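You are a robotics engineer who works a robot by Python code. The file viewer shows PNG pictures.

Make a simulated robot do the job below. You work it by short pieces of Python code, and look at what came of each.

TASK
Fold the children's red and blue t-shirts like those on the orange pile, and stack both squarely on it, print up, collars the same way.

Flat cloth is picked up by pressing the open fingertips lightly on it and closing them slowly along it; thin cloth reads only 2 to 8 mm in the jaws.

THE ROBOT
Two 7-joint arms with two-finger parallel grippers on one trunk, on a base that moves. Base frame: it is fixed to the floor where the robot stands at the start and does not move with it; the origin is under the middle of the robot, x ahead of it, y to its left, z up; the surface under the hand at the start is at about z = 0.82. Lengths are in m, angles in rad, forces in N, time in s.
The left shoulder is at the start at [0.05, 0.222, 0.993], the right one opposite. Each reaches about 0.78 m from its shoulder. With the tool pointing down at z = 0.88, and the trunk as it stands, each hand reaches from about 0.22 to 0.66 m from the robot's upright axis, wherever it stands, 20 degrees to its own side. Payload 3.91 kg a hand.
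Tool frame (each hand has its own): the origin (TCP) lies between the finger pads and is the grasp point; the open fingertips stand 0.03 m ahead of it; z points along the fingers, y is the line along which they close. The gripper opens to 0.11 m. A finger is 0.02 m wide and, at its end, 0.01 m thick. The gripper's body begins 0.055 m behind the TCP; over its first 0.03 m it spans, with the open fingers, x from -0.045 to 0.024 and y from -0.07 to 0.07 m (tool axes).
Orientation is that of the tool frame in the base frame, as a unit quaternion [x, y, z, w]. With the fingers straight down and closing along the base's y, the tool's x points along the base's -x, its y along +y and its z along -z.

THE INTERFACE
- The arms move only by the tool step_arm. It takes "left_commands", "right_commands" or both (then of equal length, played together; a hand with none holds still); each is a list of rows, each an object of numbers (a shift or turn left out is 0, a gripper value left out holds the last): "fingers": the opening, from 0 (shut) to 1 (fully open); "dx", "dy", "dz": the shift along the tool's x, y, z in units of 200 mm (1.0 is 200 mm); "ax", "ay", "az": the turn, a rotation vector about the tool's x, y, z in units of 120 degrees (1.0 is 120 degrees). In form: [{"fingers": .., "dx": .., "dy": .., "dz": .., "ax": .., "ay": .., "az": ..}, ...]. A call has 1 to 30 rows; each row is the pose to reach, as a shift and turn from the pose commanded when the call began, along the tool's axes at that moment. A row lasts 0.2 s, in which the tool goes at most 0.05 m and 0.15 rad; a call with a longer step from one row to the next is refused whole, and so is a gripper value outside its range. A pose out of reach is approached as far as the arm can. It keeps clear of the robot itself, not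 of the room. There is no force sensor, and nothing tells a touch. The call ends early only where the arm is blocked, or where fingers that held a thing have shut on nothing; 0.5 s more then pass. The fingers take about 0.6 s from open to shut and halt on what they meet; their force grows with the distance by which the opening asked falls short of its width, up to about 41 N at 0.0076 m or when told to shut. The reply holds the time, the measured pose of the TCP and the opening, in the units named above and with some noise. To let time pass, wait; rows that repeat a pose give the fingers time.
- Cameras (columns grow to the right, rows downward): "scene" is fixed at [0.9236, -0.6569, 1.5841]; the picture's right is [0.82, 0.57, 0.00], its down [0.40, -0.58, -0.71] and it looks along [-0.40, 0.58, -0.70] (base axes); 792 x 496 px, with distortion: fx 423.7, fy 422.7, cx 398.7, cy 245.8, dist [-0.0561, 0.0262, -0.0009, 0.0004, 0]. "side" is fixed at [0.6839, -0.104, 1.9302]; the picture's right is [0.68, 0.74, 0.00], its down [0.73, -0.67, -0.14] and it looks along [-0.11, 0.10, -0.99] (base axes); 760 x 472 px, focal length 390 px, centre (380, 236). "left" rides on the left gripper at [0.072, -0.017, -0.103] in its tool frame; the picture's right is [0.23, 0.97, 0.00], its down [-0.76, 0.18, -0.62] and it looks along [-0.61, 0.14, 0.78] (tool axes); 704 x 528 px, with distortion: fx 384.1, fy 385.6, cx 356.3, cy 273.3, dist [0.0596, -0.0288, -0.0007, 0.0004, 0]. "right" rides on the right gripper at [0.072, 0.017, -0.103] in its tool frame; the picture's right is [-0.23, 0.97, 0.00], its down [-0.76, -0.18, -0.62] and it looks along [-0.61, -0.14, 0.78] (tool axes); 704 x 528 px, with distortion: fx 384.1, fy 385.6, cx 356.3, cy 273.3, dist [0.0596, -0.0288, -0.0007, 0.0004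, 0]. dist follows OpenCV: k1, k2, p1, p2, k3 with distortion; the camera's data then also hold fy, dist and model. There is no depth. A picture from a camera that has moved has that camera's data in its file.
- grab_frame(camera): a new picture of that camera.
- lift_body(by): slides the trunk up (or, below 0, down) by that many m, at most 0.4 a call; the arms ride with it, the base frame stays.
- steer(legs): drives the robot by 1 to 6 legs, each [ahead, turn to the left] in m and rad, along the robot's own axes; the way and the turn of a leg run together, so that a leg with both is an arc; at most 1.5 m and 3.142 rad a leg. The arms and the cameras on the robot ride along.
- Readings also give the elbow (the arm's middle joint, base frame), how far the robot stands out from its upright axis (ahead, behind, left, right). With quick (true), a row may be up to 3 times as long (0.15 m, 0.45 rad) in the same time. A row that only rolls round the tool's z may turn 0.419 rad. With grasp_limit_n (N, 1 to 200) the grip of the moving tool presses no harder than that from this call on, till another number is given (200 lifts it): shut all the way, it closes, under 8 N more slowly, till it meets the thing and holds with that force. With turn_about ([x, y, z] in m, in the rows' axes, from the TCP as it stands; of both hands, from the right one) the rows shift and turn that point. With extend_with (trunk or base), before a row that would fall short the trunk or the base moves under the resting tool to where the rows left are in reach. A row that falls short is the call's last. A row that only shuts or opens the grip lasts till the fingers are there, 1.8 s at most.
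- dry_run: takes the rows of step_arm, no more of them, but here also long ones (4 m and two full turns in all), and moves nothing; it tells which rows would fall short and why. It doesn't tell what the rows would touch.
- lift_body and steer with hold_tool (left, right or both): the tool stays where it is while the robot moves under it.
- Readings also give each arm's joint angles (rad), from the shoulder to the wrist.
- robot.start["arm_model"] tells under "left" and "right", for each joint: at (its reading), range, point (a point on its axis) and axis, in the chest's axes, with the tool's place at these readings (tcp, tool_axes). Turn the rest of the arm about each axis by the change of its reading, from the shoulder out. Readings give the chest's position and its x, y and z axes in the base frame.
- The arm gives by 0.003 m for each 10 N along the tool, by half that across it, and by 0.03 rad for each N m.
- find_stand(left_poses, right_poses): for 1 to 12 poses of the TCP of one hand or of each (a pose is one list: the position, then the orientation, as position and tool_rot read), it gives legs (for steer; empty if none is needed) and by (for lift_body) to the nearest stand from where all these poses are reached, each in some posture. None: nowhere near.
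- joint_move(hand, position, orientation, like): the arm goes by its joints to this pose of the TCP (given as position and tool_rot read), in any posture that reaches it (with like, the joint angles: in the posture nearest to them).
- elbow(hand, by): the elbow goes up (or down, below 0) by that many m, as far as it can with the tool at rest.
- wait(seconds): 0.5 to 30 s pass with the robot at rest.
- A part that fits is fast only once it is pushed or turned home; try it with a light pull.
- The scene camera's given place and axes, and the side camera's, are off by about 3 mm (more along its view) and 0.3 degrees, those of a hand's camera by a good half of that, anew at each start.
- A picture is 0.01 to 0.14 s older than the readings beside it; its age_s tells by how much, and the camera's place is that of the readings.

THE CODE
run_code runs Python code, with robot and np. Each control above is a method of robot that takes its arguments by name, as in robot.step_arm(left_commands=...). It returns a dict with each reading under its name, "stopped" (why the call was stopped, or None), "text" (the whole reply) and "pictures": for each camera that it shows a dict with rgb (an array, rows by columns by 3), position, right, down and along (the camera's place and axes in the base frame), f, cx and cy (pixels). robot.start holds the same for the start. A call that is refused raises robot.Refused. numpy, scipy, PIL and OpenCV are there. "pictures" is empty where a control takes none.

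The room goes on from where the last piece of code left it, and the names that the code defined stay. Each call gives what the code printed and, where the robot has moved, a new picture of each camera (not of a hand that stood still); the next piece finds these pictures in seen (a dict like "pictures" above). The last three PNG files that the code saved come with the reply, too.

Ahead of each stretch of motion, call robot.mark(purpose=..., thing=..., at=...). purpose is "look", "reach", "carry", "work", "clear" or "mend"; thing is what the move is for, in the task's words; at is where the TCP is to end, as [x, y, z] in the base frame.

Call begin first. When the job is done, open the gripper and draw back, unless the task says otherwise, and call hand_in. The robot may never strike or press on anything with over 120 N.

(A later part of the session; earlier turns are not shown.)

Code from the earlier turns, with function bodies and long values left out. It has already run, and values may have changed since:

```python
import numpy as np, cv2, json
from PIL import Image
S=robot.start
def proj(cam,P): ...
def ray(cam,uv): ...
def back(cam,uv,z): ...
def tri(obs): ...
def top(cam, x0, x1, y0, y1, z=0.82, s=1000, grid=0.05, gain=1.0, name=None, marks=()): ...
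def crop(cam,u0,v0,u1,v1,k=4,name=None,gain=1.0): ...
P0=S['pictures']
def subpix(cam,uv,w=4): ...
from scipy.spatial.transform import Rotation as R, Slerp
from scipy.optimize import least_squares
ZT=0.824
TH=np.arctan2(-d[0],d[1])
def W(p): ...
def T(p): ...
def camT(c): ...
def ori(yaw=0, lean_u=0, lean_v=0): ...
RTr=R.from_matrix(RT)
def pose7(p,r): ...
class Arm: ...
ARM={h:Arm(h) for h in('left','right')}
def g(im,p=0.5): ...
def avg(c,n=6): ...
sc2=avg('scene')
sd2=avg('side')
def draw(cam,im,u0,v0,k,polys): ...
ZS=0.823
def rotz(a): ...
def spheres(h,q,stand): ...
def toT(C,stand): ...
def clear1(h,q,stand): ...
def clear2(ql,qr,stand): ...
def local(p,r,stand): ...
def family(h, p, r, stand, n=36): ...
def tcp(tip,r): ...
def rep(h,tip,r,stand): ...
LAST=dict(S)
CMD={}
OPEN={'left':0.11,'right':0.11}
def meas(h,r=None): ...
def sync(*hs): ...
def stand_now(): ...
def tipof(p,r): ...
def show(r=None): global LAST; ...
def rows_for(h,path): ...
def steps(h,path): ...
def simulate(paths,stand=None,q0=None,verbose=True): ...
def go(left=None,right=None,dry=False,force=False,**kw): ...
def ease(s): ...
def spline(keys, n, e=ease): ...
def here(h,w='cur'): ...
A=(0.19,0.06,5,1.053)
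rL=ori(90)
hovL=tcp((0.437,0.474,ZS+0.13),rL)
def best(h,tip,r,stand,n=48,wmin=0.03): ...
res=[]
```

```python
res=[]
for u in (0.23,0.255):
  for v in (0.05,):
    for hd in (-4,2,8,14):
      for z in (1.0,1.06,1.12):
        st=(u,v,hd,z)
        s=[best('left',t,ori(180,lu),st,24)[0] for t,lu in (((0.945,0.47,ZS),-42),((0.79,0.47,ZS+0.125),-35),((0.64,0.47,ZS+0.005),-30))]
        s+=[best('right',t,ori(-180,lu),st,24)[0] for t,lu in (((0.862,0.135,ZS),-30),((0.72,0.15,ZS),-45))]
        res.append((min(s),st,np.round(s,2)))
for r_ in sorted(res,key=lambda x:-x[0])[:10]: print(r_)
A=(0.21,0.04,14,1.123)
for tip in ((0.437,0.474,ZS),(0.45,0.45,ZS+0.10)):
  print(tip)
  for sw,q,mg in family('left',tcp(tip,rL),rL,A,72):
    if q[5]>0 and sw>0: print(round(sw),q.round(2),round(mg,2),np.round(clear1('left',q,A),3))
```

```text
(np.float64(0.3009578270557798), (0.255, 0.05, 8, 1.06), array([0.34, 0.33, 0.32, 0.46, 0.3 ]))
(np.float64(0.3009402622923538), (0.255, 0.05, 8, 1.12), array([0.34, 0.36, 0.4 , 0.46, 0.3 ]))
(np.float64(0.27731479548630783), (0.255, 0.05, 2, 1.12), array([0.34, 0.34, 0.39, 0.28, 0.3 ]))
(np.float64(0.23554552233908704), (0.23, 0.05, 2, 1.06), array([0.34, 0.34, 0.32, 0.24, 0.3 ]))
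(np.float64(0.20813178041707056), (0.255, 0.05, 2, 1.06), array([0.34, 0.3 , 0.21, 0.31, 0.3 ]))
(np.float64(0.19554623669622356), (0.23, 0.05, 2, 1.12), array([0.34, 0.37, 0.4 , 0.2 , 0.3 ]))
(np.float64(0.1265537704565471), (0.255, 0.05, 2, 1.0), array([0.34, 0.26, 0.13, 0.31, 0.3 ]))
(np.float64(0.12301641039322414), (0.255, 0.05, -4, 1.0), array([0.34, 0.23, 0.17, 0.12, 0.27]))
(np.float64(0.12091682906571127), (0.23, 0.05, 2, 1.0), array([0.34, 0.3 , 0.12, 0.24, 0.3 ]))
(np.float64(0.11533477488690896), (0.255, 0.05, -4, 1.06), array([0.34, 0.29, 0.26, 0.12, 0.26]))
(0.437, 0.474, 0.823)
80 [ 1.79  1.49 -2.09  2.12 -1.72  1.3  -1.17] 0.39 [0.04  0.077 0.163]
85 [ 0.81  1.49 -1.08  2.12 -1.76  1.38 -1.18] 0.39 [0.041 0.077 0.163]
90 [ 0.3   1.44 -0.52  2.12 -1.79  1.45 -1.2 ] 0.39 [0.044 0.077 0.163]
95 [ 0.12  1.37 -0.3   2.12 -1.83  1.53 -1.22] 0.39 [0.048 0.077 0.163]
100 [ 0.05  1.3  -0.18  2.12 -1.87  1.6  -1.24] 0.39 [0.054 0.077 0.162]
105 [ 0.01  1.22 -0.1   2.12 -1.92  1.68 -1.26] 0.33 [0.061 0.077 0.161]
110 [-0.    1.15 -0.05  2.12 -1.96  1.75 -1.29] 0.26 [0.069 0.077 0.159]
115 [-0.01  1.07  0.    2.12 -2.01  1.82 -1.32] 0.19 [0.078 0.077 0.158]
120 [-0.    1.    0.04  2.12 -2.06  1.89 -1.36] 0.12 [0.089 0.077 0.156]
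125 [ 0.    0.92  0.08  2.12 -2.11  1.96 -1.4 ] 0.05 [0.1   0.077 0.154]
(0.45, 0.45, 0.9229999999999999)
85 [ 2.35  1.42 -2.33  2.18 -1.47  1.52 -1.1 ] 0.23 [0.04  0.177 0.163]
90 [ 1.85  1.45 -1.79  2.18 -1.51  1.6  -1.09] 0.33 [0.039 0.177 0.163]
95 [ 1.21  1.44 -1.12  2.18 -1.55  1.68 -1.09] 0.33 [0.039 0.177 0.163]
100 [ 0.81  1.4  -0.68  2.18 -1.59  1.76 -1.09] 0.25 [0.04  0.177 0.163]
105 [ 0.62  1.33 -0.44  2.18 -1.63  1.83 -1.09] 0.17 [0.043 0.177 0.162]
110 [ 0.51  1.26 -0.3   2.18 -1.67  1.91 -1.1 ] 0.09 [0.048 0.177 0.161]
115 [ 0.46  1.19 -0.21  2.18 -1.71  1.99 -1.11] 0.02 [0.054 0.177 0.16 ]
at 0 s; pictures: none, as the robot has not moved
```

```python
A=(0.17,0.031,28,1.08); B=(0.249,0.055,6,1.08)
for tip in ((0.437,0.474,ZS),(0.44,0.46,ZS+0.10)):
  print(tip)
  for sw,q,mg in family('left',tcp(tip,rL),rL,A,36):
    if q[5]>0 and sw>0: print(round(sw),q.round(2),round(mg,2),np.round(clear1('left',q,A),3))
qh=[q for sw,q,mg in family('left',tcp((0.44,0.46,ZS+0.10),rL),rL,A,36) if q[5]>0 and round(sw)==80][0]
qr=best('right',(0.522,0.135,ZS+0.1),ori(-180,-15),A)[2]; print(qr)
pl=spline([(0,(0.44,0.46,ZS+0.10),rL,0),(.4,(0.437,0.474,ZS),rL,0),(.7,(0.49,0.474,ZS+0.08),rL,0),(1,(0.585,0.474,ZS+0.125),ori(90,5),0)],20)
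pr=spline([(0,(0.522,0.135,ZS+0.10),ori(-180,-15),0),(.4,(0.522,0.135,ZS),ori(-180,-20),0),(1,(0.59,0.15,ZS+0.06),ori(-180,0),0)],20)
q,_=simulate({'left':pl,'right':pr},A,{'left':qh,'right':qr})
for s in np.linspace(0,1,8):
    st=tuple(np.array(A)*(1-s)+np.array(B)*s); q,_=simulate({'left':pl[-1:],'right':pr[-1:]},st,q,verbose=s==1)
pl=spline([(0,(0.585,0.474,ZS+0.125),ori(90,5),0),(1,(0.73,0.474,ZS+0.005),ori(90,20),0)],10)
pr=spline([(0,(0.59,0.15,ZS+0.06),ori(-180,0),0),(1,(0.665,0.15,ZS+0.005),ori(-180,30),0)],10)
q,_=simulate({'left':pl,'right':pr},B,q)
```

```text
(0.437, 0.474, 0.823)
60 [ 2.07  0.83 -2.37  1.79 -1.31  1.1  -1.29] 0.19 [0.078 0.077 0.149]
70 [ 1.91  0.91 -2.14  1.79 -1.43  1.24 -1.26] 0.43 [0.066 0.077 0.152]
80 [ 1.7   0.97 -1.86  1.79 -1.54  1.38 -1.25] 0.63 [0.06  0.077 0.153]
90 [ 1.46  0.99 -1.55  1.79 -1.64  1.51 -1.25] 0.49 [0.06  0.077 0.154]
100 [ 1.23  0.96 -1.25  1.79 -1.75  1.65 -1.27] 0.36 [0.064 0.077 0.153]
110 [ 1.03  0.9  -0.97  1.79 -1.86  1.79 -1.3 ] 0.22 [0.074 0.077 0.151]
120 [ 0.87  0.81 -0.74  1.79 -1.98  1.91 -1.35] 0.09 [0.089 0.077 0.149]
(0.44, 0.46, 0.9229999999999999)
50 [ 2.44  0.68 -2.56  1.8  -0.98  1.15 -1.41] 0.0 [0.117 0.177 0.144]
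60 [ 2.32  0.79 -2.38  1.8  -1.11  1.27 -1.33] 0.19 [0.096 0.177 0.148]
70 [ 2.17  0.87 -2.15  1.8  -1.23  1.4  -1.28] 0.41 [0.079 0.177 0.15 ]
80 [ 1.97  0.93 -1.89  1.8  -1.34  1.53 -1.24] 0.48 [0.068 0.177 0.152]
90 [ 1.75  0.96 -1.59  1.8  -1.44  1.67 -1.21] 0.34 [0.062 0.177 0.153]
100 [ 1.52  0.94 -1.3   1.8  -1.55  1.81 -1.2 ] 0.2 [0.062 0.177 0.152]
110 [ 1.32  0.88 -1.02  1.8  -1.66  1.94 -1.21] 0.06 [0.067 0.177 0.151]
[ 2.37284053  0.28925857 -2.14011401  2.13319979 -1.24662674  1.11022089
  2.06003487]
   sim left {'-err': (-0.0, 19), 'margin': (0.321, 19, 6), 'wall': (0.062, 5), 'table': (0.077, 7), 'body': (0.126, 19)} [ 1.85  0.34 -1.86  0.86 -1.25  1.69 -1.58]
   sim right {'-err': (-0.0, 19), 'margin': (0.243, 8, 3), 'wall': (0.431, 19), 'table': (0.068, 7), 'body': (0.112, 7)} [ 2.13  0.39 -2.2   1.78 -1.1   1.13  1.6 ]
   sim both {'arms': (0.147, 0)} 
   sim left {'-err': (-0.0, 0), 'margin': (0.23, 0, 6), 'wall': (0.034, 0), 'table': (0.182, 0), 'body': (0.161, 0)} [ 2.13  1.29 -1.94  1.82 -1.35  1.78 -1.15]
   sim right {'-err': (-0.0, 0), 'margin': (0.396, 0, 2), 'wall': (0.431, 0), 'table': (0.137, 0), 'body': (0.106, 0)} [ 2.09 -0.01 -2.    1.73 -1.07  1.12  1.6 ]
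   sim both {'arms': (0.158, 0)} 
   sim left {'-err': (-0.0, 9), 'margin': (0.251, 0, 6), 'wall': (0.037, 0), 'table': (0.062, 9), 'body': (0.137, 9)} [ 1.63  0.55 -2.01  0.68 -1.22  1.71 -1.6 ]
   sim right {'-err': (-0.0, 9), 'margin': (0.275, 9, 2), 'wall': (0.431, 0), 'table': (0.06, 9), 'body': (0.099, 9)} [ 1.63 -0.13 -1.99  0.82 -0.8   1.6   0.95]
   sim both {'arms': (0.148, 5)}
at 0 s; pictures: none, as the robot has not moved
```

```python
gL=tcp((0.437,0.474,ZS),rL)
robot.mark(purpose='reach',thing='red t-shirt, near sleeve and hem corner',at=W(gL).tolist())
r=robot.lift_body(by=0.087); LAST={**LAST,**r}; sync(); show(r)
pl_,Rl_=local(tcp((0.44,0.46,ZS+0.12),rL),rL,A)
st=stand_now(); M=rotz(np.radians(st[2])); pT=M@pl_+[st[0],st[1],st[3]]; rT=R.from_matrix(M@Rl_)
qh=[q for sw,q,mg in family('left',pT,rT,st,36) if q[5]>0 and round(sw)==70][0]
p7=pose7(pT,rT); print(p7,qh)
r=robot.joint_move(hand='left',position=p7[:3],orientation=p7[3:],like=qh.tolist()); LAST={**LAST,**r}; CMD['left']=(pT,rT); show(r); print(r['text'])
```

```text
t 1.6 stand [ 0.    -0.    -7.349  1.08 ]
  left tip [0.3863 0.2414 1.1498] err mm [0. 0. 0.] rot err [0. 0. 0.] w 0.11 elb [0.163 0.406 1.291] q [-0.21  2.35  0.7   1.66 -0.75  1.8  -2.59] clr [0.198 0.404 0.148]
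  right tip [ 0.4597 -0.073   1.1362] err mm [0. 0. 0.] rot err [0. 0. 0.] w 0.11 elb [ 0.224 -0.228  1.299] q [ 2.44 -0.03 -2.18  0.93 -0.55  1.71 -2.39] clr [0.655 0.39  0.097]
[0.4399, 0.252, 0.9728, -0.515, 0.8572, 0.0, 0.0] [ 2.21551761  0.86474639 -2.1517706   1.78034103 -1.18838691  1.43415241
 -1.29065765]
t 6.8 stand [ 0.    -0.    -7.349  1.079]
  left tip [0.469  0.1938 0.9432] err mm [0.5 0.1 0.4] rot err [-0.   0.1  0.3] w 0.11 elb [0.278 0.409 1.185] q [ 2.17  0.88 -2.09  1.78 -1.22  1.47 -1.28] clr [0.196 0.197 0.151]
  right tip [ 0.4598 -0.0729  1.1368] err mm [0.1 0.1 0.6] rot err [-0.  -0.1  0. ] w 0.11 elb [ 0.224 -0.228  1.298] q [ 2.44 -0.03 -2.18  0.93 -0.56  1.72 -2.39] clr [0.655 0.391 0.097]
clock: 6.8
left_position: [0.4404, 0.2522, 0.9732]
left_tool_rot: [-0.517, 0.856, 0.0, -0.001]
left_grip_width: 0.11
left_joint angles: [2.169, 0.881, -2.086, 1.775, -1.215, 1.471, -1.278]
left_elbow: [0.223, 0.441, 1.185]
right_position: [0.4654, -0.0135, 1.1668]
right_tool_rot: [0.0, 1.0, 0.0, 0.0]
right_grip_width: 0.11
right_joint angles: [2.435, -0.026, -2.176, 0.93, -0.557, 1.717, -2.391]
right_elbow: [0.251, -0.198, 1.298]
trunk travel left (down, up): [-0.322, 0.161]
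robot x, y, heading: [0.0007, 0.0001, 0.003]
stands out: [0.51, 0.29, 0.51, 0.29]
chest position: [0.0001, -0.0, 1.0793]
chest axes: [[1.0, 0.0, -0.0001], [0.0, 1.0, 0.0], [0.0001, 0.0, 1.0]]
at 7 s; pictures: scene, right, left, side
```

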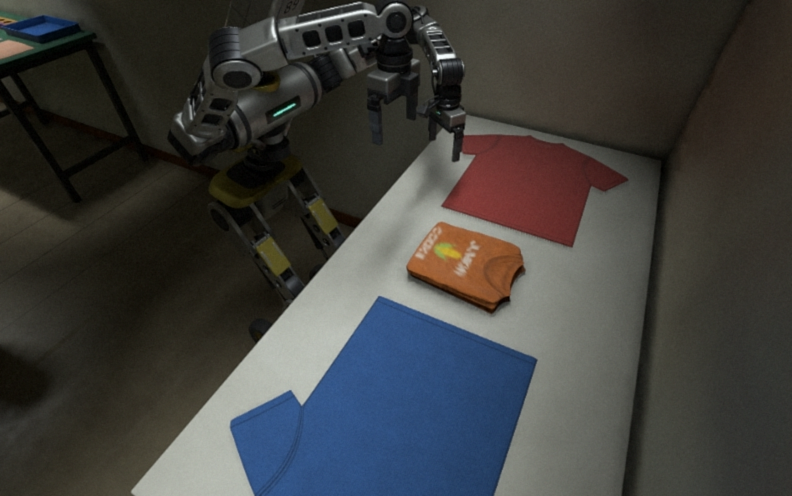

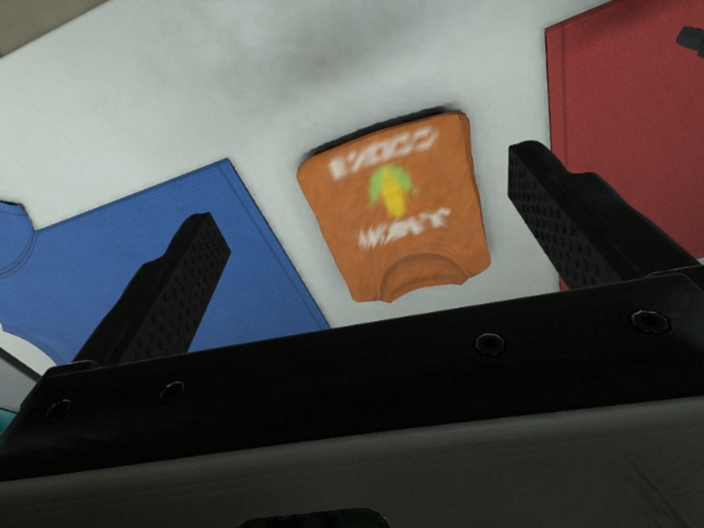

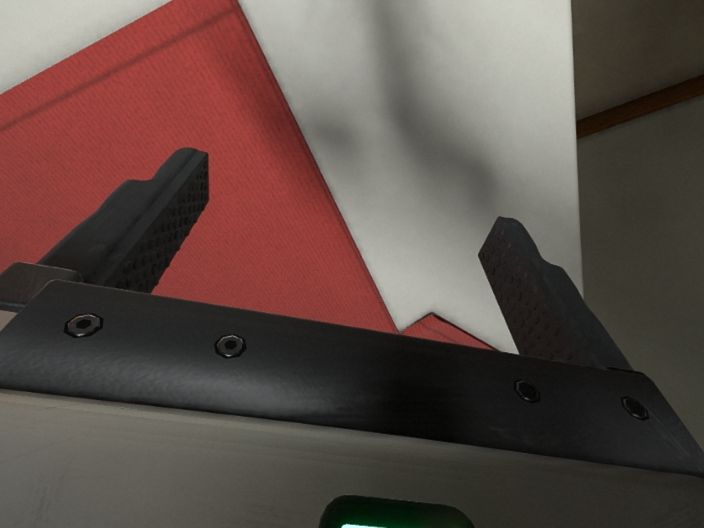

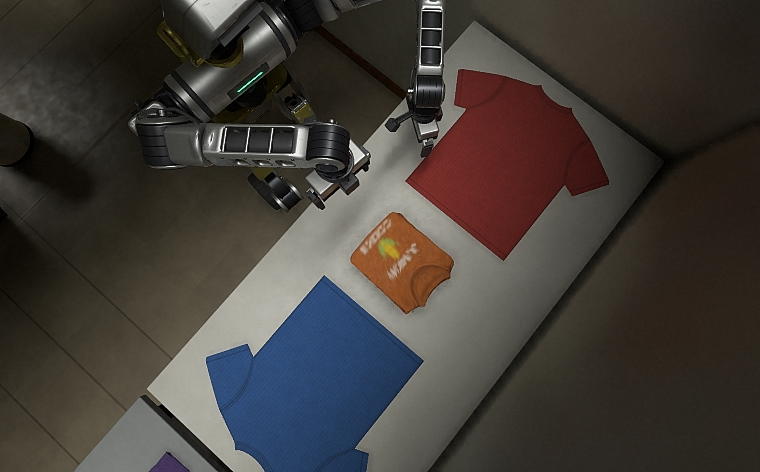

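```python
P1=dict(seen)
r=robot.steer(legs=[[0.176,float(np.radians(35.2))]]); LAST={**LAST,**r}; sync(); show(r); print(r['robot x, y, heading'],r['stands out'])
```

```text
t 9.0 stand [ 0.168  0.031 28.484  1.079]
  left tip [0.4342 0.4613 0.9436] err mm [0. 0. 0.] rot err [0. 0. 0.] w 0.11 elb [0.153 0.525 1.185] q [ 2.17  0.88 -2.08  1.78 -1.22  1.47 -1.28] clr [0.08  0.197 0.151]
  right tip [0.5836 0.2405 1.1365] err mm [0. 0. 0.] rot err [0. 0. 0.] w 0.11 elb [ 0.484 -0.023  1.298] q [ 2.43 -0.03 -2.17  0.93 -0.56  1.72 -2.39] clr [0.342 0.181 0.098]
[0.1622, 0.05, 0.625] [0.51, 0.29, 0.51, 0.29]
at 9 s; pictures: scene, right, left, side
```

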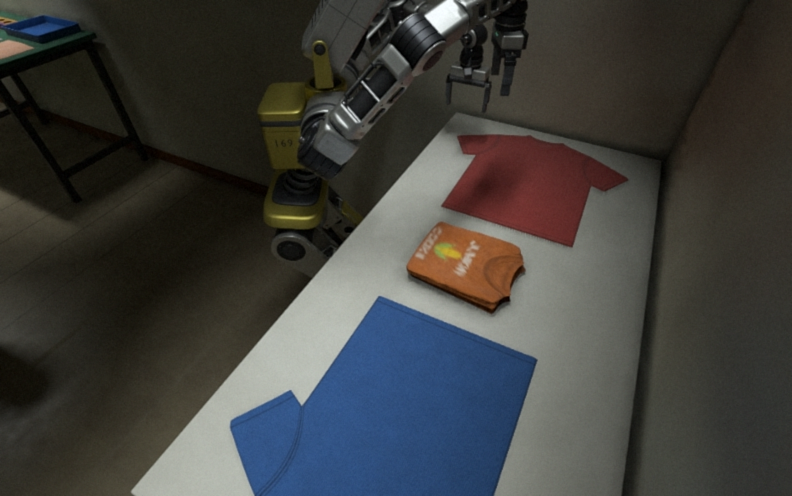

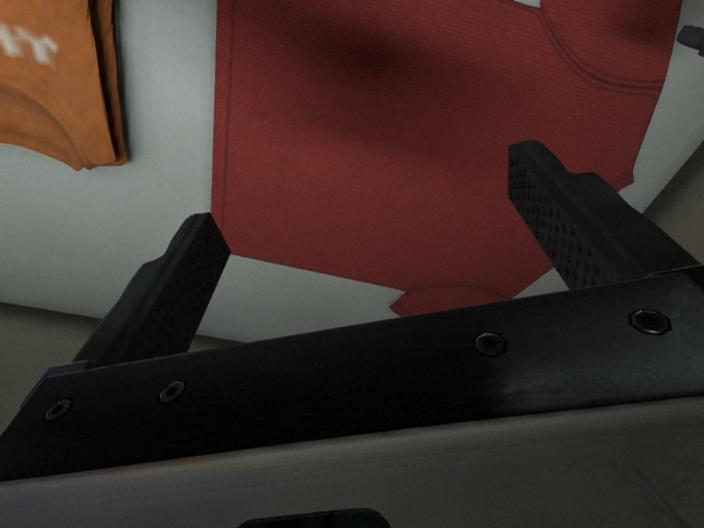

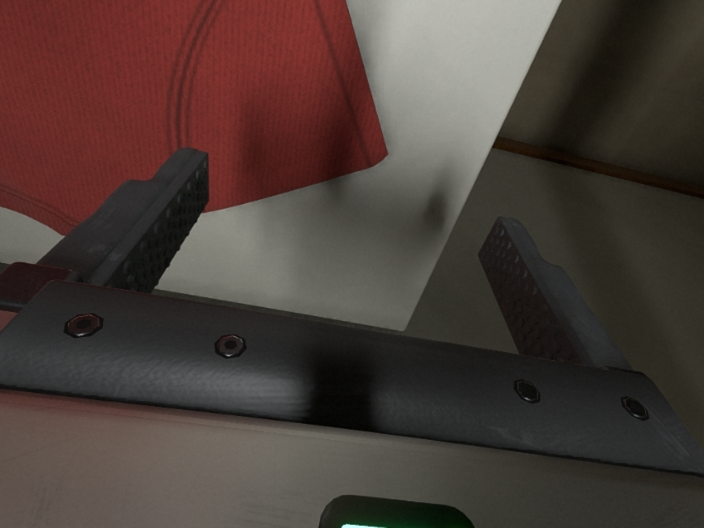

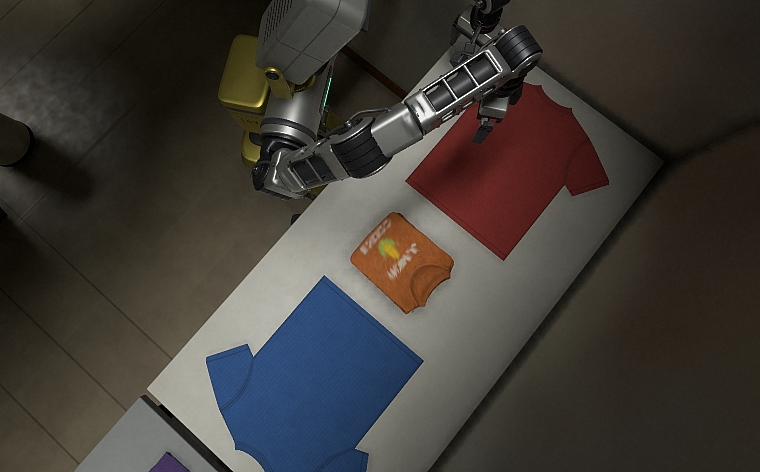

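```python
P2=dict(seen)
print(T(back(P2['left'],[(387,155),(372,167)],0.824)))
rR=ori(-180,-20)
hL=here('left'); hR=here('right')
pl=spline([hL,(0.45,(0.435,0.466,ZS+0.10),rL,0.09),(1,(0.437,0.474,ZS+0.03),rL,0.036)],28)
pr=spline([hR,(0.33,(0.56,0.17,1.03),ori(-41,-5),0.085),(0.66,(0.532,0.138,0.925),ori(-110,-12),0.06),(1,(0.524,0.132,ZS+0.035),rR,0.036)],28,e=lambda s:s)
go(pl,pr,dry=True)
```

```text
[[0.40902771 0.47986793 0.824     ]
 [0.41661863 0.4903083  0.824     ]]
   left 28 rows, max step [0.006 0.001]
   right 28 rows, max step [0.015 0.131]
   dry: right hand would fall short: row 25, 26, 27, 28 (row 25: joint 7 at its end (1 is at the shoulder); short by 0.002 m and 1.553 rad; another posture of the arm reaches the last pose; with extend_with the robot looks for a place from which the rows are in reach)
   sim left {'-err': (-0.0, 27), 'margin': (0.403, 27, 3), 'wall': (0.072, 27), 'table': (0.107, 27), 'body': (0.151, 27)} [ 2.    0.89 -2.16  1.78 -1.35  1.28 -1.29]
   sim right {'-err': (-0.0, 27), 'margin': (0.03, 27, 3), 'wall': (0.351, 0), 'table': (0.102, 27), 'body': (0.053, 27)} [ 2.6  -0.2  -2.54  2.19 -1.14  0.51  2.15]
   sim both {'arms': (0.133, 12)}
at 9 s; pictures: scene, side
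```

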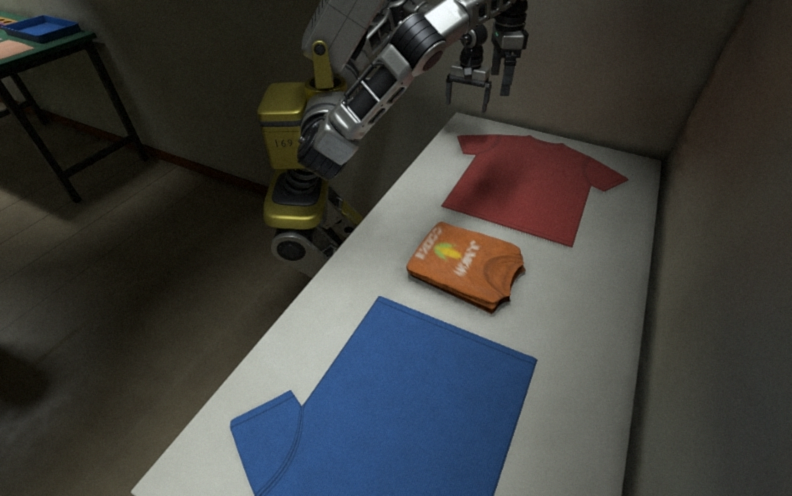

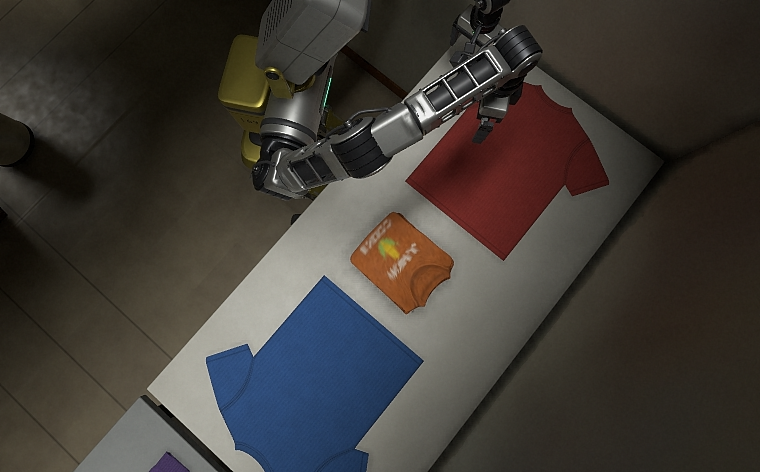

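```python
for yaw,lean in ((0,-20),(0,-10),(-180,-10),(-180,0)):
    rR=ori(yaw,lean); n=28 if yaw else 12
    pr=spline([hR,(0.33,(0.56,0.17,1.03),ori(28+(yaw-28)*.33,lean*.25),0.085),(0.66,(0.532,0.138,0.925),ori(28+(yaw-28)*.66,lean*.6),0.06),(1,(0.524,0.132,ZS+0.0),rR,0.036)],n,e=lambda s:s)
    print(yaw,lean); go(None,pr,dry=True)
```

```text
0 -20
   right 12 rows, max step [0.035 0.053]
   dry: every row is in reach
   sim left {} [ 2.17  0.88 -2.08  1.78 -1.22  1.47 -1.28]
   sim right {'-err': (-0.0, 11), 'margin': (0.03, 11, 3), 'wall': (0.364, 0), 'table': (0.073, 11), 'body': (0.069, 10)} [ 2.45 -0.18 -2.54  2.18 -1.42  0.56 -0.75]
   sim both {'arms': (0.145, 4)} 
0 -10
   right 12 rows, max step [0.035 0.044]
   dry: every row is in reach
   sim left {} [ 2.17  0.88 -2.08  1.78 -1.22  1.47 -1.28]
   sim right {'-err': (-0.0, 11), 'margin': (0.03, 11, 3), 'wall': (0.363, 0), 'table': (0.077, 11), 'body': (0.104, 9)} [ 2.37 -0.01 -2.54  2.11 -1.19  0.59 -1.1 ]
   sim both {'arms': (0.148, 4)} 
-180 -10
   right 28 rows, max step [0.015 0.13 ]
   dry: right hand would fall short: row 25, 26, 27, 28 (row 25: joint 7 at its end (1 is at the shoulder); short by 0.003 m and 1.641 rad; another posture of the arm reaches the last pose; with extend_with the robot looks for a place from which the rows are in reach)
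   sim left {} [ 2.17  0.88 -2.08  1.78 -1.22  1.47 -1.28]
   sim right {'-err': (-0.0, 27), 'margin': (0.03, 27, 3), 'wall': (0.35, 0), 'table': (0.074, 27), 'body': (0.104, 0)} [ 2.37 -0.01 -2.54  2.11 -1.19  0.59  2.04]
   sim both {'arms': (0.127, 12)} 
-180 0
   right 28 rows, max step [0.015 0.13 ]
   dry: right hand would fall short: row 25, 26, 27, 28 (row 25: joint 7 at its end (1 is at the shoulder); short by 0.003 m and 1.71 rad; another posture of the arm reaches the last pose; with extend_with the robot looks for a place from which the rows are in reach)
   sim left {} [ 2.17  0.88 -2.08  1.78 -1.22  1.47 -1.28]
   sim right {'-err': (-0.0, 27), 'margin': (0.03, 27, 3), 'wall': (0.35, 0), 'table': (0.077, 27), 'body': (0.104, 0)} [ 2.31  0.11 -2.54  2.02 -0.94  0.64  1.7 ]
   sim both {'arms': (0.13, 12)}
at 9 s; pictures: scene, side
```

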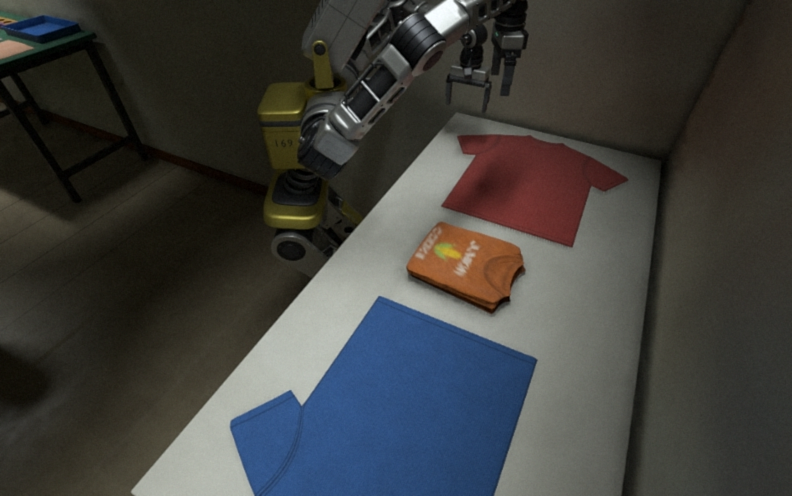

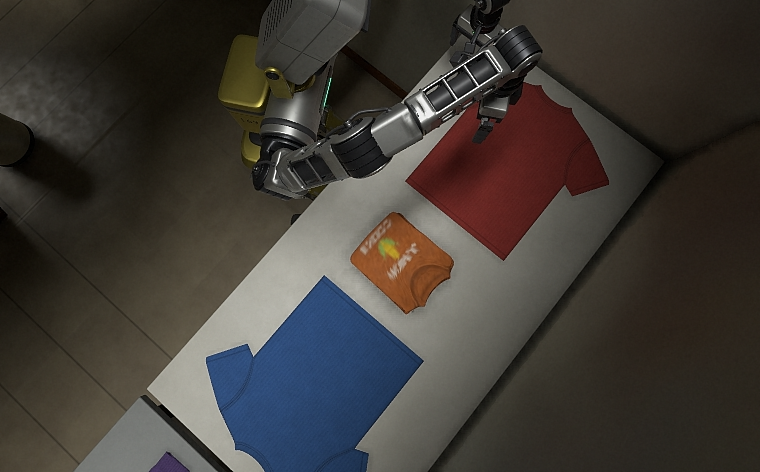

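```python
rR=ori(0,-15)
pl=spline([hL,(0.45,(0.435,0.466,ZS+0.10),rL,0.09),(1,(0.437,0.476,ZS+0.03),rL,0.036)],12)
pr=spline([hR,(0.33,(0.56,0.17,1.03),ori(18,-5),0.085),(0.66,(0.532,0.138,0.925),ori(8,-10),0.06),(1,(0.524,0.132,ZS+0.033),rR,0.036)],12)
r=go(pl,pr)
```

```text
left 12 rows, max step [0.013 0.003]
   right 12 rows, max step [0.039 0.061]
   dry: every row is in reach
t 11.9 stand [ 0.168  0.031 28.504  1.079]
  left tip [0.4374 0.4768 0.8525] err mm [ 0.4  0.9 -0.5] rot err [-0.2  0.  -0.2] w 0.036 elb [0.166 0.533 1.151] q [ 1.99  0.89 -2.15  1.77 -1.35  1.28 -1.3 ] clr [0.071 0.107 0.151]
  right tip [0.5242 0.1321 0.8552] err mm [ 0.3  0.  -0.8] rot err [ 0.2  0.3 -0. ] w 0.036 elb [ 0.542 -0.069  1.263] q [ 2.29  0.2  -2.3   2.16 -1.42  0.93 -0.94] clr [0.449 0.107 0.119]
at 12 s; pictures: scene, right, left, side
```

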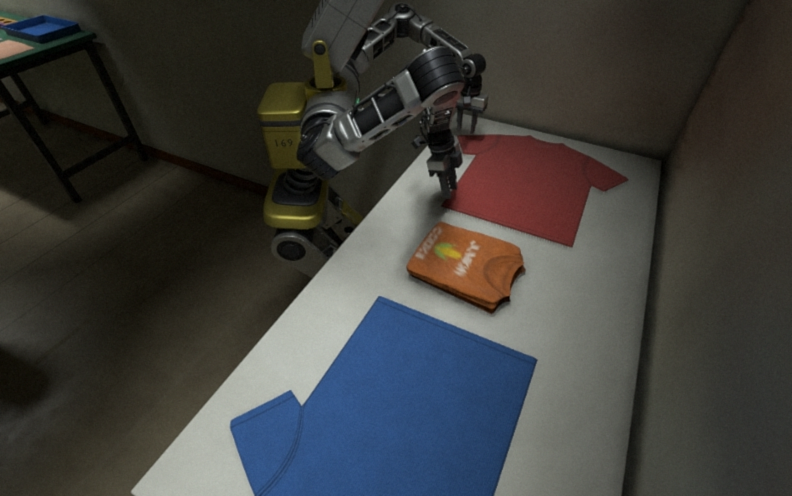

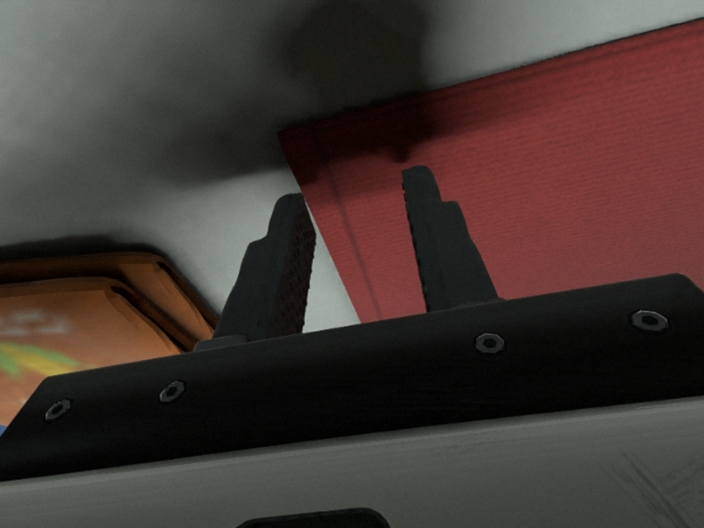

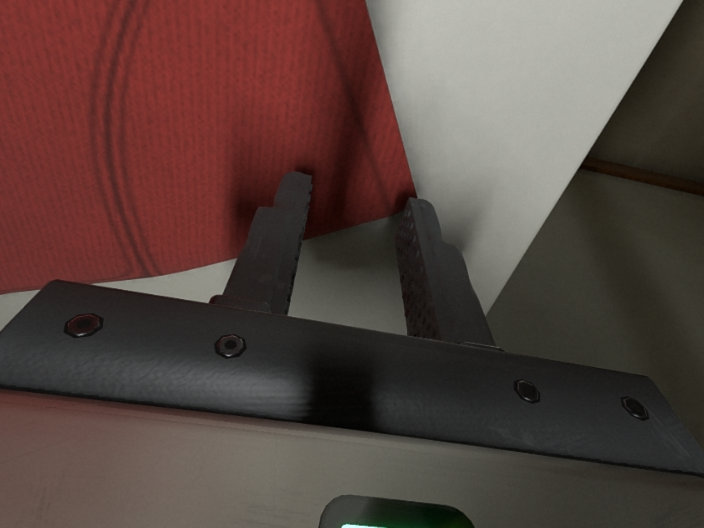

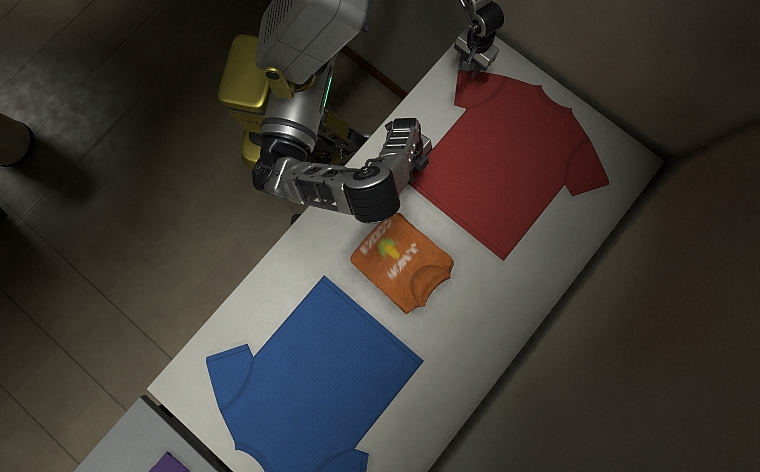

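```python
P3=dict(seen)
from scipy.ndimage import map_coordinates, gaussian_filter1d
lines={'rh':((0.515,0.103),(0.87,0.103)),'rn':((0.510,0.11),(0.510,0.385)),'rf':((0.874,0.11),(0.874,0.385)),'rc':((0.415,0.472),(0.468,0.39)),
 'rs':((0.42,0.492),(0.51,0.542)),'rc2':((0.967,0.472),(0.915,0.39)),'bh':((0.515,-0.255),(0.87,-0.255)),'bn':((0.511,-0.26),(0.511,-0.54)),'bf':((0.875,-0.26),(0.875,-0.54)),'bc':((0.47,-0.54),(0.417,-0.625))}
views=[('scene',sc2),('side',sd2)]+[(h,P[h]) for P in (P0,P1,P2,P3) for h in('left','right')]
obs=[]
for vi,(nm,c) in enumerate(views):
    ct=camT(c); im=c['rgb'].astype(float); H,W_=im.shape[:2]
    for ln,(a,b) in lines.items():
        ch=im[...,0]-im[...,1] if ln[0]=='r' else im[...,2]-im[...,0]
        a3=np.array([*a,ZT]); b3=np.array([*b,ZT]); got=[]
        for t in np.linspace(0.03,0.97,40):
            p=a3+(b3-a3)*t; d=p-ct['position']
            if d@ct['along']<0.55*np.linalg.norm(d): continue
            uv=proj(ct,p); d=proj(ct,p+(b3-a3)*0.01)-uv; d/=np.linalg.norm(d); n=np.array([-d[1],d[0]])
            if not(12<uv[0]<W_-12 and 12<uv[1]<H-12): continue
            ss=np.arange(-10,10.01,.25); pts=uv+ss[:,None]*n
            f=np.mean([map_coordinates(ch,(pts+k*d)[:,::-1].T,order=1) for k in(-1,0,1)],0)
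            lum=map_coordinates(im[...,1],pts[:,::-1].T,order=1)
            e0,e1=f[:8].mean(),f[-8:].mean()
            if abs(e0-e1)<30: continue
            if (lum[:8].mean() if e0<e1 else lum[-8:].mean())<75: continue
            gph=np.abs(gaussian_filter1d(f,3,order=1)); k=gph.argmax()
            if k<6 or k>len(ss)-7: continue
            got.append(pts[k])
        if len(got)>3:
            for g_ in got: obs.append((vi,ln,g_,1/np.sqrt(len(got)/4)))
names=['scene','side','left','right']; LN=list(lines)
def adj(c,x):
    c=dict(c); M=np.c_[c['right'],c['down'],c['along']]; M2=M@R.from_rotvec(x[3:]).as_matrix()
    c['position']=c['position']+M@x[:3]; c['right'],c['down'],c['along']=M2.T; return c
grp={}
for vi,ln,uv,w in obs: grp.setdefault((vi,ln),[]).append(uv)
def resid(x,detail=False):
    z=x[0]; out=[]
    for (vi,ln),uv in grp.items():
        nm,c=views[vi]; k=names.index(nm); ct=camT(adj(c,x[1+6*k:7+6*k])); p=back(ct,uv,z)[:,:2]
        a,b=map(np.array,lines[ln]); L=np.linalg.norm(b-a); d=(b-a)/L; n=np.array([-d[1],d[0]]); j=25+2*LN.index(ln)
        t=(p-a)@d/L; e=(p-a)@n-(x[j]*(1-t)+x[j+1]*t)
        dist=np.linalg.norm(np.c_[p,np.full(len(p),z)]-ct['position'],axis=1); sig=np.hypot(0.0007,dist*0.0012)
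        if detail: print(vi,nm,ln,len(e),(np.median(e)*1000).round(1),end=' | ')
        out.append(e/sig/np.sqrt(len(e)/3))
    for k in range(4):
        f=1 if k<2 else .55; out.append(x[1+6*k:4+6*k]/(0.003*f)); out.append(x[4+6*k:7+6*k]/(0.0052*f))
    out.append(x[25:]/0.02)
    return np.concatenate(out)
x0=np.zeros(25+2*len(LN)); x0[0]=ZT
sol=least_squares(resid,x0,loss='soft_l1',x_scale=1e-3); X=sol.x; cov=np.linalg.inv(sol.jac.T@sol.jac)
print('z',X[0],np.sqrt(cov[0,0])); resid(X,True); print()
CAL={n:X[1+6*k:7+6*k] for k,n in enumerate(names)}
for n in names: print(n,(CAL[n][:3]*1000).round(1),np.degrees(CAL[n][3:]).round(2))
for i,ln in enumerate(LN):
    a,b=map(np.array,lines[ln]); d=(b-a)/np.linalg.norm(b-a); n=np.array([-d[1],d[0]]); print(ln,(a+n*X[25+2*i]).round(4),(b+n*X[26+2*i]).round(4))
```

```text
z 0.8226639690733053 0.0016527243153688603
0 scene rh 40 -0.3 | 0 scene rn 39 -0.5 | 0 scene rf 40 -0.0 | 0 scene rc 40 -0.6 | 0 scene rs 40 0.3 | 0 scene rc2 37 -0.1 | 0 scene bh 40 0.2 | 0 scene bn 40 0.1 | 0 scene bf 37 0.2 | 0 scene bc 40 -0.2 | 1 side rh 40 0.3 | 1 side rn 40 -0.8 | 1 side rf 40 0.1 | 1 side rc 40 -0.6 | 1 side rs 40 0.1 | 1 side rc2 14 0.1 | 1 side bh 40 0.1 | 1 side bn 40 0.0 | 1 side bf 40 -0.4 | 1 side bc 40 0.3 | 2 left rh 18 -0.2 | 2 left rn 40 0.2 | 2 left rc 40 0.3 | 2 left rs 40 -0.0 | 3 right rh 11 0.0 | 3 right bh 20 -0.1 | 3 right bn 37 0.0 | 4 left rh 11 0.1 | 4 left rn 39 0.0 | 4 left rc 14 -0.2 | 5 right rh 13 -0.2 | 5 right rn 7 0.2 | 5 right bh 34 -0.1 | 5 right bn 40 -0.0 | 6 left rc 30 0.0 | 6 left rs 31 0.1 | 7 right rh 27 -0.0 | 7 right rf 38 -0.1 | 7 right rs 10 0.3 | 8 left rc 27 -0.0 | 8 left rs 8 -0.2 | 9 right rh 11 0.1 | 
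scene [-3.7  1.1  0. ] [-0.09 -0.11  0.31]
side [-0.6 -0.3 -1.5] [ 0.05 -0.11 -0.06]
left [ 0.6  0.5 -0.2] [ 0.05  0.08 -0.12]
right [-0.6  1.2  4.3] [-0.12 -0.02  0.05]
rh [0.515  0.1037] [0.87   0.1045]
rn [0.5067 0.11  ] [0.5062 0.385 ]
rf [0.8703 0.11  ] [0.8696 0.385 ]
rc [0.4132 0.4709] [0.4653 0.3882]
rs [0.4195 0.4929] [0.5081 0.5454]
rc2 [0.9651 0.4732] [0.9126 0.3915]
bh [ 0.515  -0.2562] [ 0.87   -0.2547]
bn [ 0.5083 -0.26  ] [ 0.5092 -0.54  ]
bf [ 0.8717 -0.26  ] [ 0.8728 -0.54  ]
bc [ 0.4677 -0.5386] [ 0.4147 -0.6236]
at 12 s; pictures: none, as the robot has not moved
```

```python
def avgpose(n=6):
    rs=[robot.grab_frame(camera='left') for _ in range(n)]
    if 'left_position' not in rs[0]: print(rs[0].keys()); return
    for h in('left','right'):
        P=np.array([T(r[h+'_position']) for r in rs]); print('  ',h,'avg err mm',((P.mean(0)-CMD[h][0])*1000).round(2),'sd',(P.std(0)*1000).round(2),'w',np.mean([r[h+'_grip_width'] for r in rs]).round(4))
avgpose()
zl=0.8205
pl=spline([here('left'),(1,(0.437,0.477,zl),rL,0.036)],5); pr=spline([here('right'),(1,(0.524,0.132,zl+0.0026),rR,0.036)],5)
r=go(pl,pr); avgpose()
```

```text
dict_keys(['stopped', 'text', 'taken', 'pictures'])
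   left 5 rows, max step [0.008 0.   ]
   right 5 rows, max step [0.008 0.   ]
   dry: every row is in reach
t 13.2 stand [ 0.168  0.031 28.504  1.08 ]
  left tip [0.4373 0.4773 0.8223] err mm [0.2 0.3 1.8] rot err [-0.  -0.2 -0.2] w 0.036 elb [0.172 0.534 1.14 ] q [ 1.92  0.88 -2.18  1.76 -1.4   1.21 -1.29] clr [0.069 0.076 0.151]
  right tip [0.5243 0.1321 0.8244] err mm [ 0.4 -0.   1.3] rot err [ 0.2  0.1 -0. ] w 0.036 elb [ 0.558 -0.057  1.236] q [ 2.17  0.19 -2.31  2.15 -1.56  0.94 -0.85] clr [0.449 0.076 0.118]
dict_keys(['stopped', 'text', 'taken', 'pictures'])
at 13 s; pictures: scene, right, left, side
```

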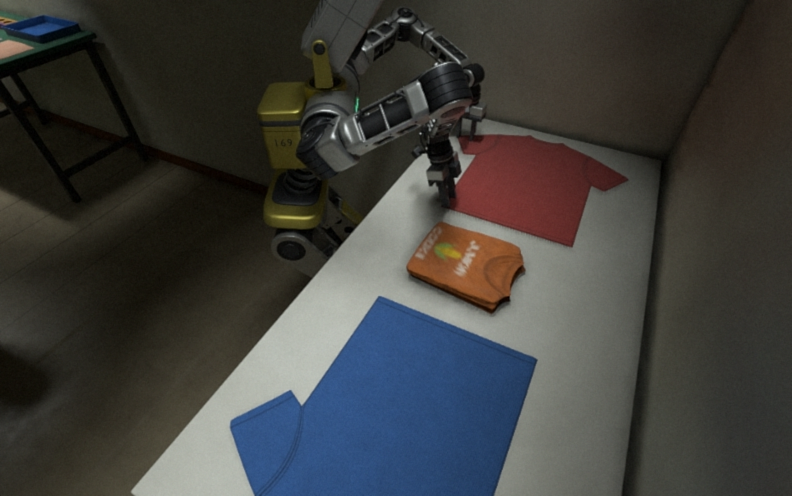

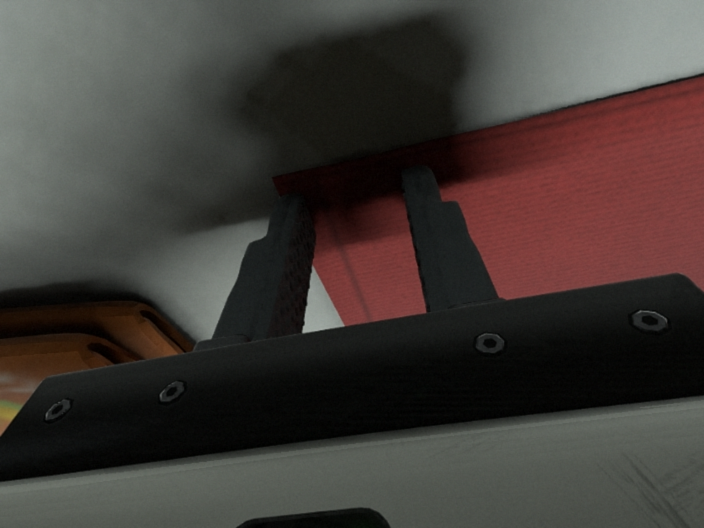

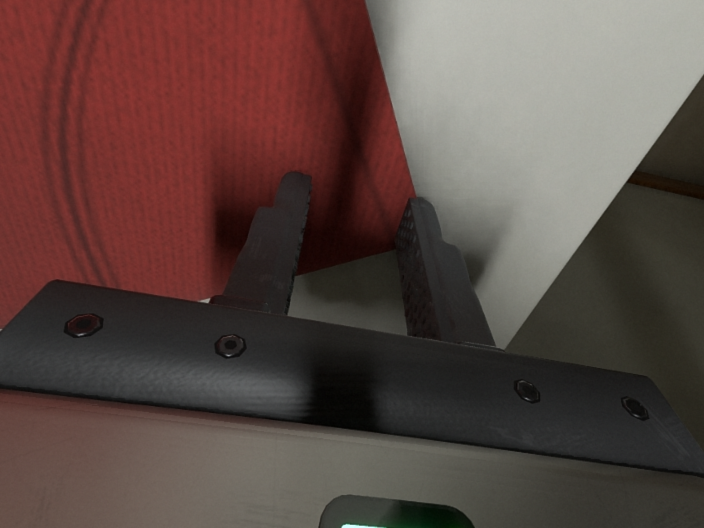

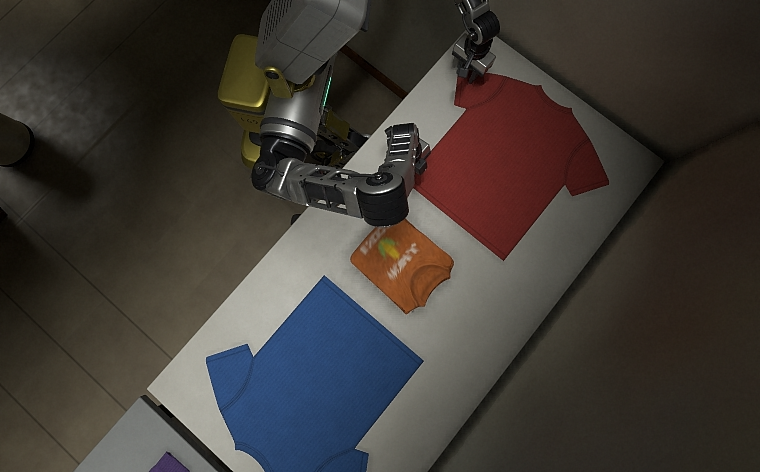

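```python
def pinch(h,shift,n=8,hold=2,dz=0.0):
    p,r=CMD[h]; w0=OPEN[h]; out=[]
    for i in range(1,n+1):
        s=i/n; out.append((p+np.array(shift,float)*s+[0,0,dz*s],r,w0*(1-s)))
    return out+[out[-1]]*hold
r=go(pinch('left',(0.016,0,0)),pinch('right',(0,0.016,0)))
def views2(name='a.png',p=0.6,box=(150,60,560,340),k=2,src=None):
    src=src or {h:robot.grab_frame(camera=h)['pictures'][h] for h in('left','right')}
    Image.fromarray(np.hstack([g(crop(src[h],*box,k),p) for h in('left','right')])).save(name); return src
views2();
```

```text
left 10 rows, max step [0.002 0.   ]
   right 10 rows, max step [0.002 0.   ]
   dry: every row is in reach
t 15.3 stand [ 0.167  0.03  28.504  1.08 ]
  left tip [0.4526 0.4776 0.8223] err mm [-0.4  0.4  1.8] rot err [ 0.2 -0.1  0.2] w 0.0046 elb [0.187 0.531 1.139] q [ 1.9   0.83 -2.16  1.7  -1.39  1.21 -1.3 ] clr [0.073 0.076 0.149]
  right tip [0.5241 0.1474 0.8245] err mm [-0.1 -0.5  1.3] rot err [-0.2 -0.4  0. ] w 0.0048 elb [ 0.556 -0.044  1.232] q [ 2.15  0.15 -2.29  2.09 -1.53  0.96 -0.87] clr [0.433 0.076 0.116]
at 15 s; pictures: scene, right, left, side, a.png
```

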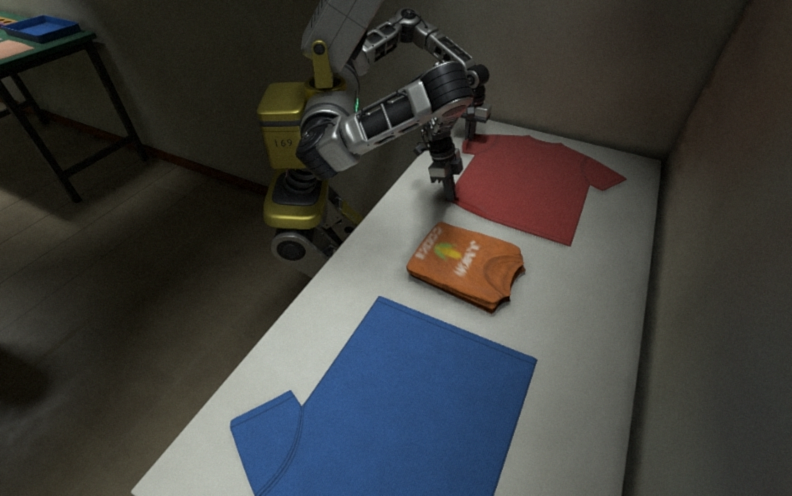

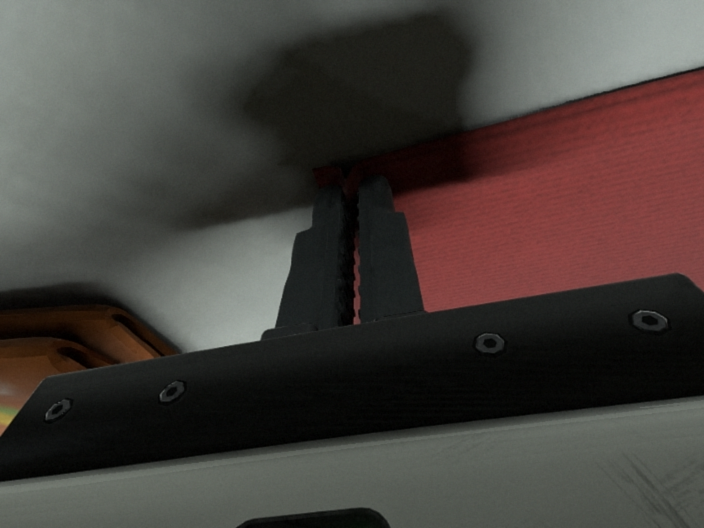

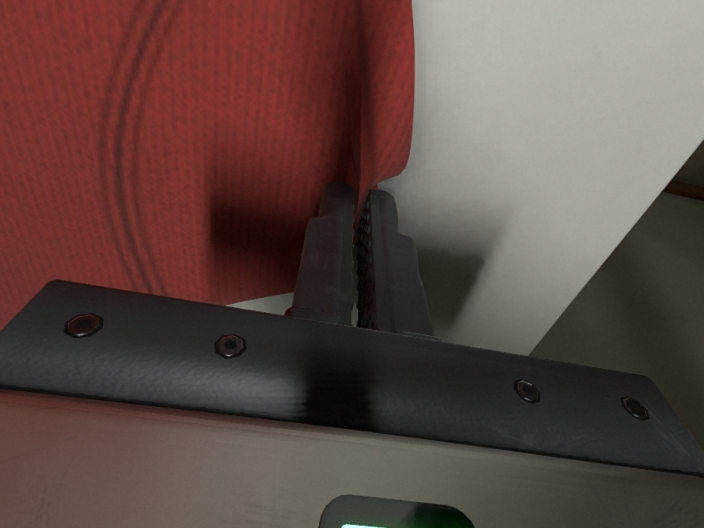

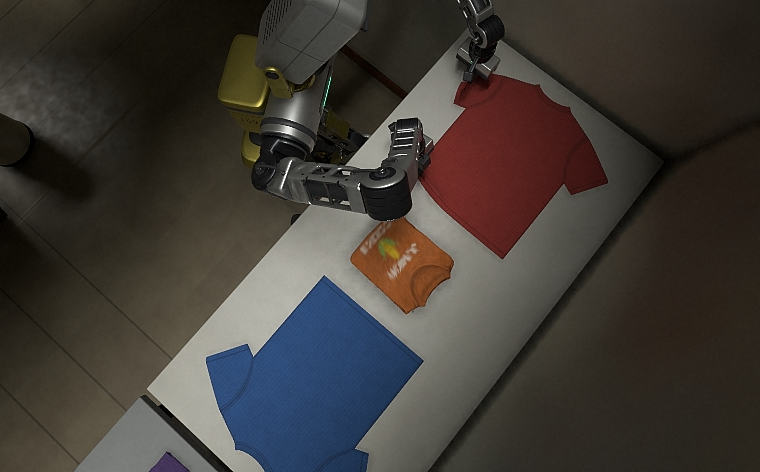

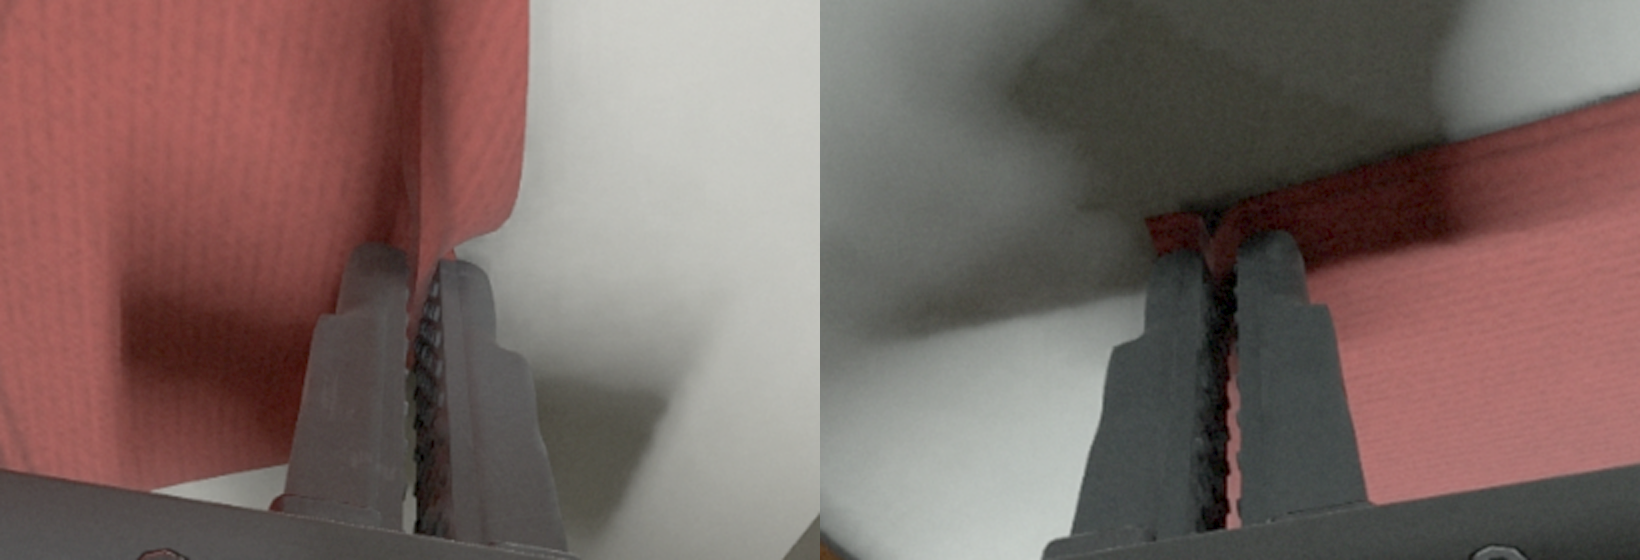

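```python
def cal(n,c): return camT(adj(c,CAL[n]))
def look(box=(0.35,1.02,0.02,0.66),z=0.823,s=1150,name='a.png',grid=0.05,marks=(),gain=1.6,n=3):
    a=cal('side',avg('side',n)); b=cal('scene',avg('scene',n))
    Image.fromarray(np.hstack([top(c,*box,z=z,s=s,grid=grid,gain=gain,marks=marks) for c in(a,b)])).save(name); return a,b
look();
```

```text
at 15 s; pictures: a.png
```

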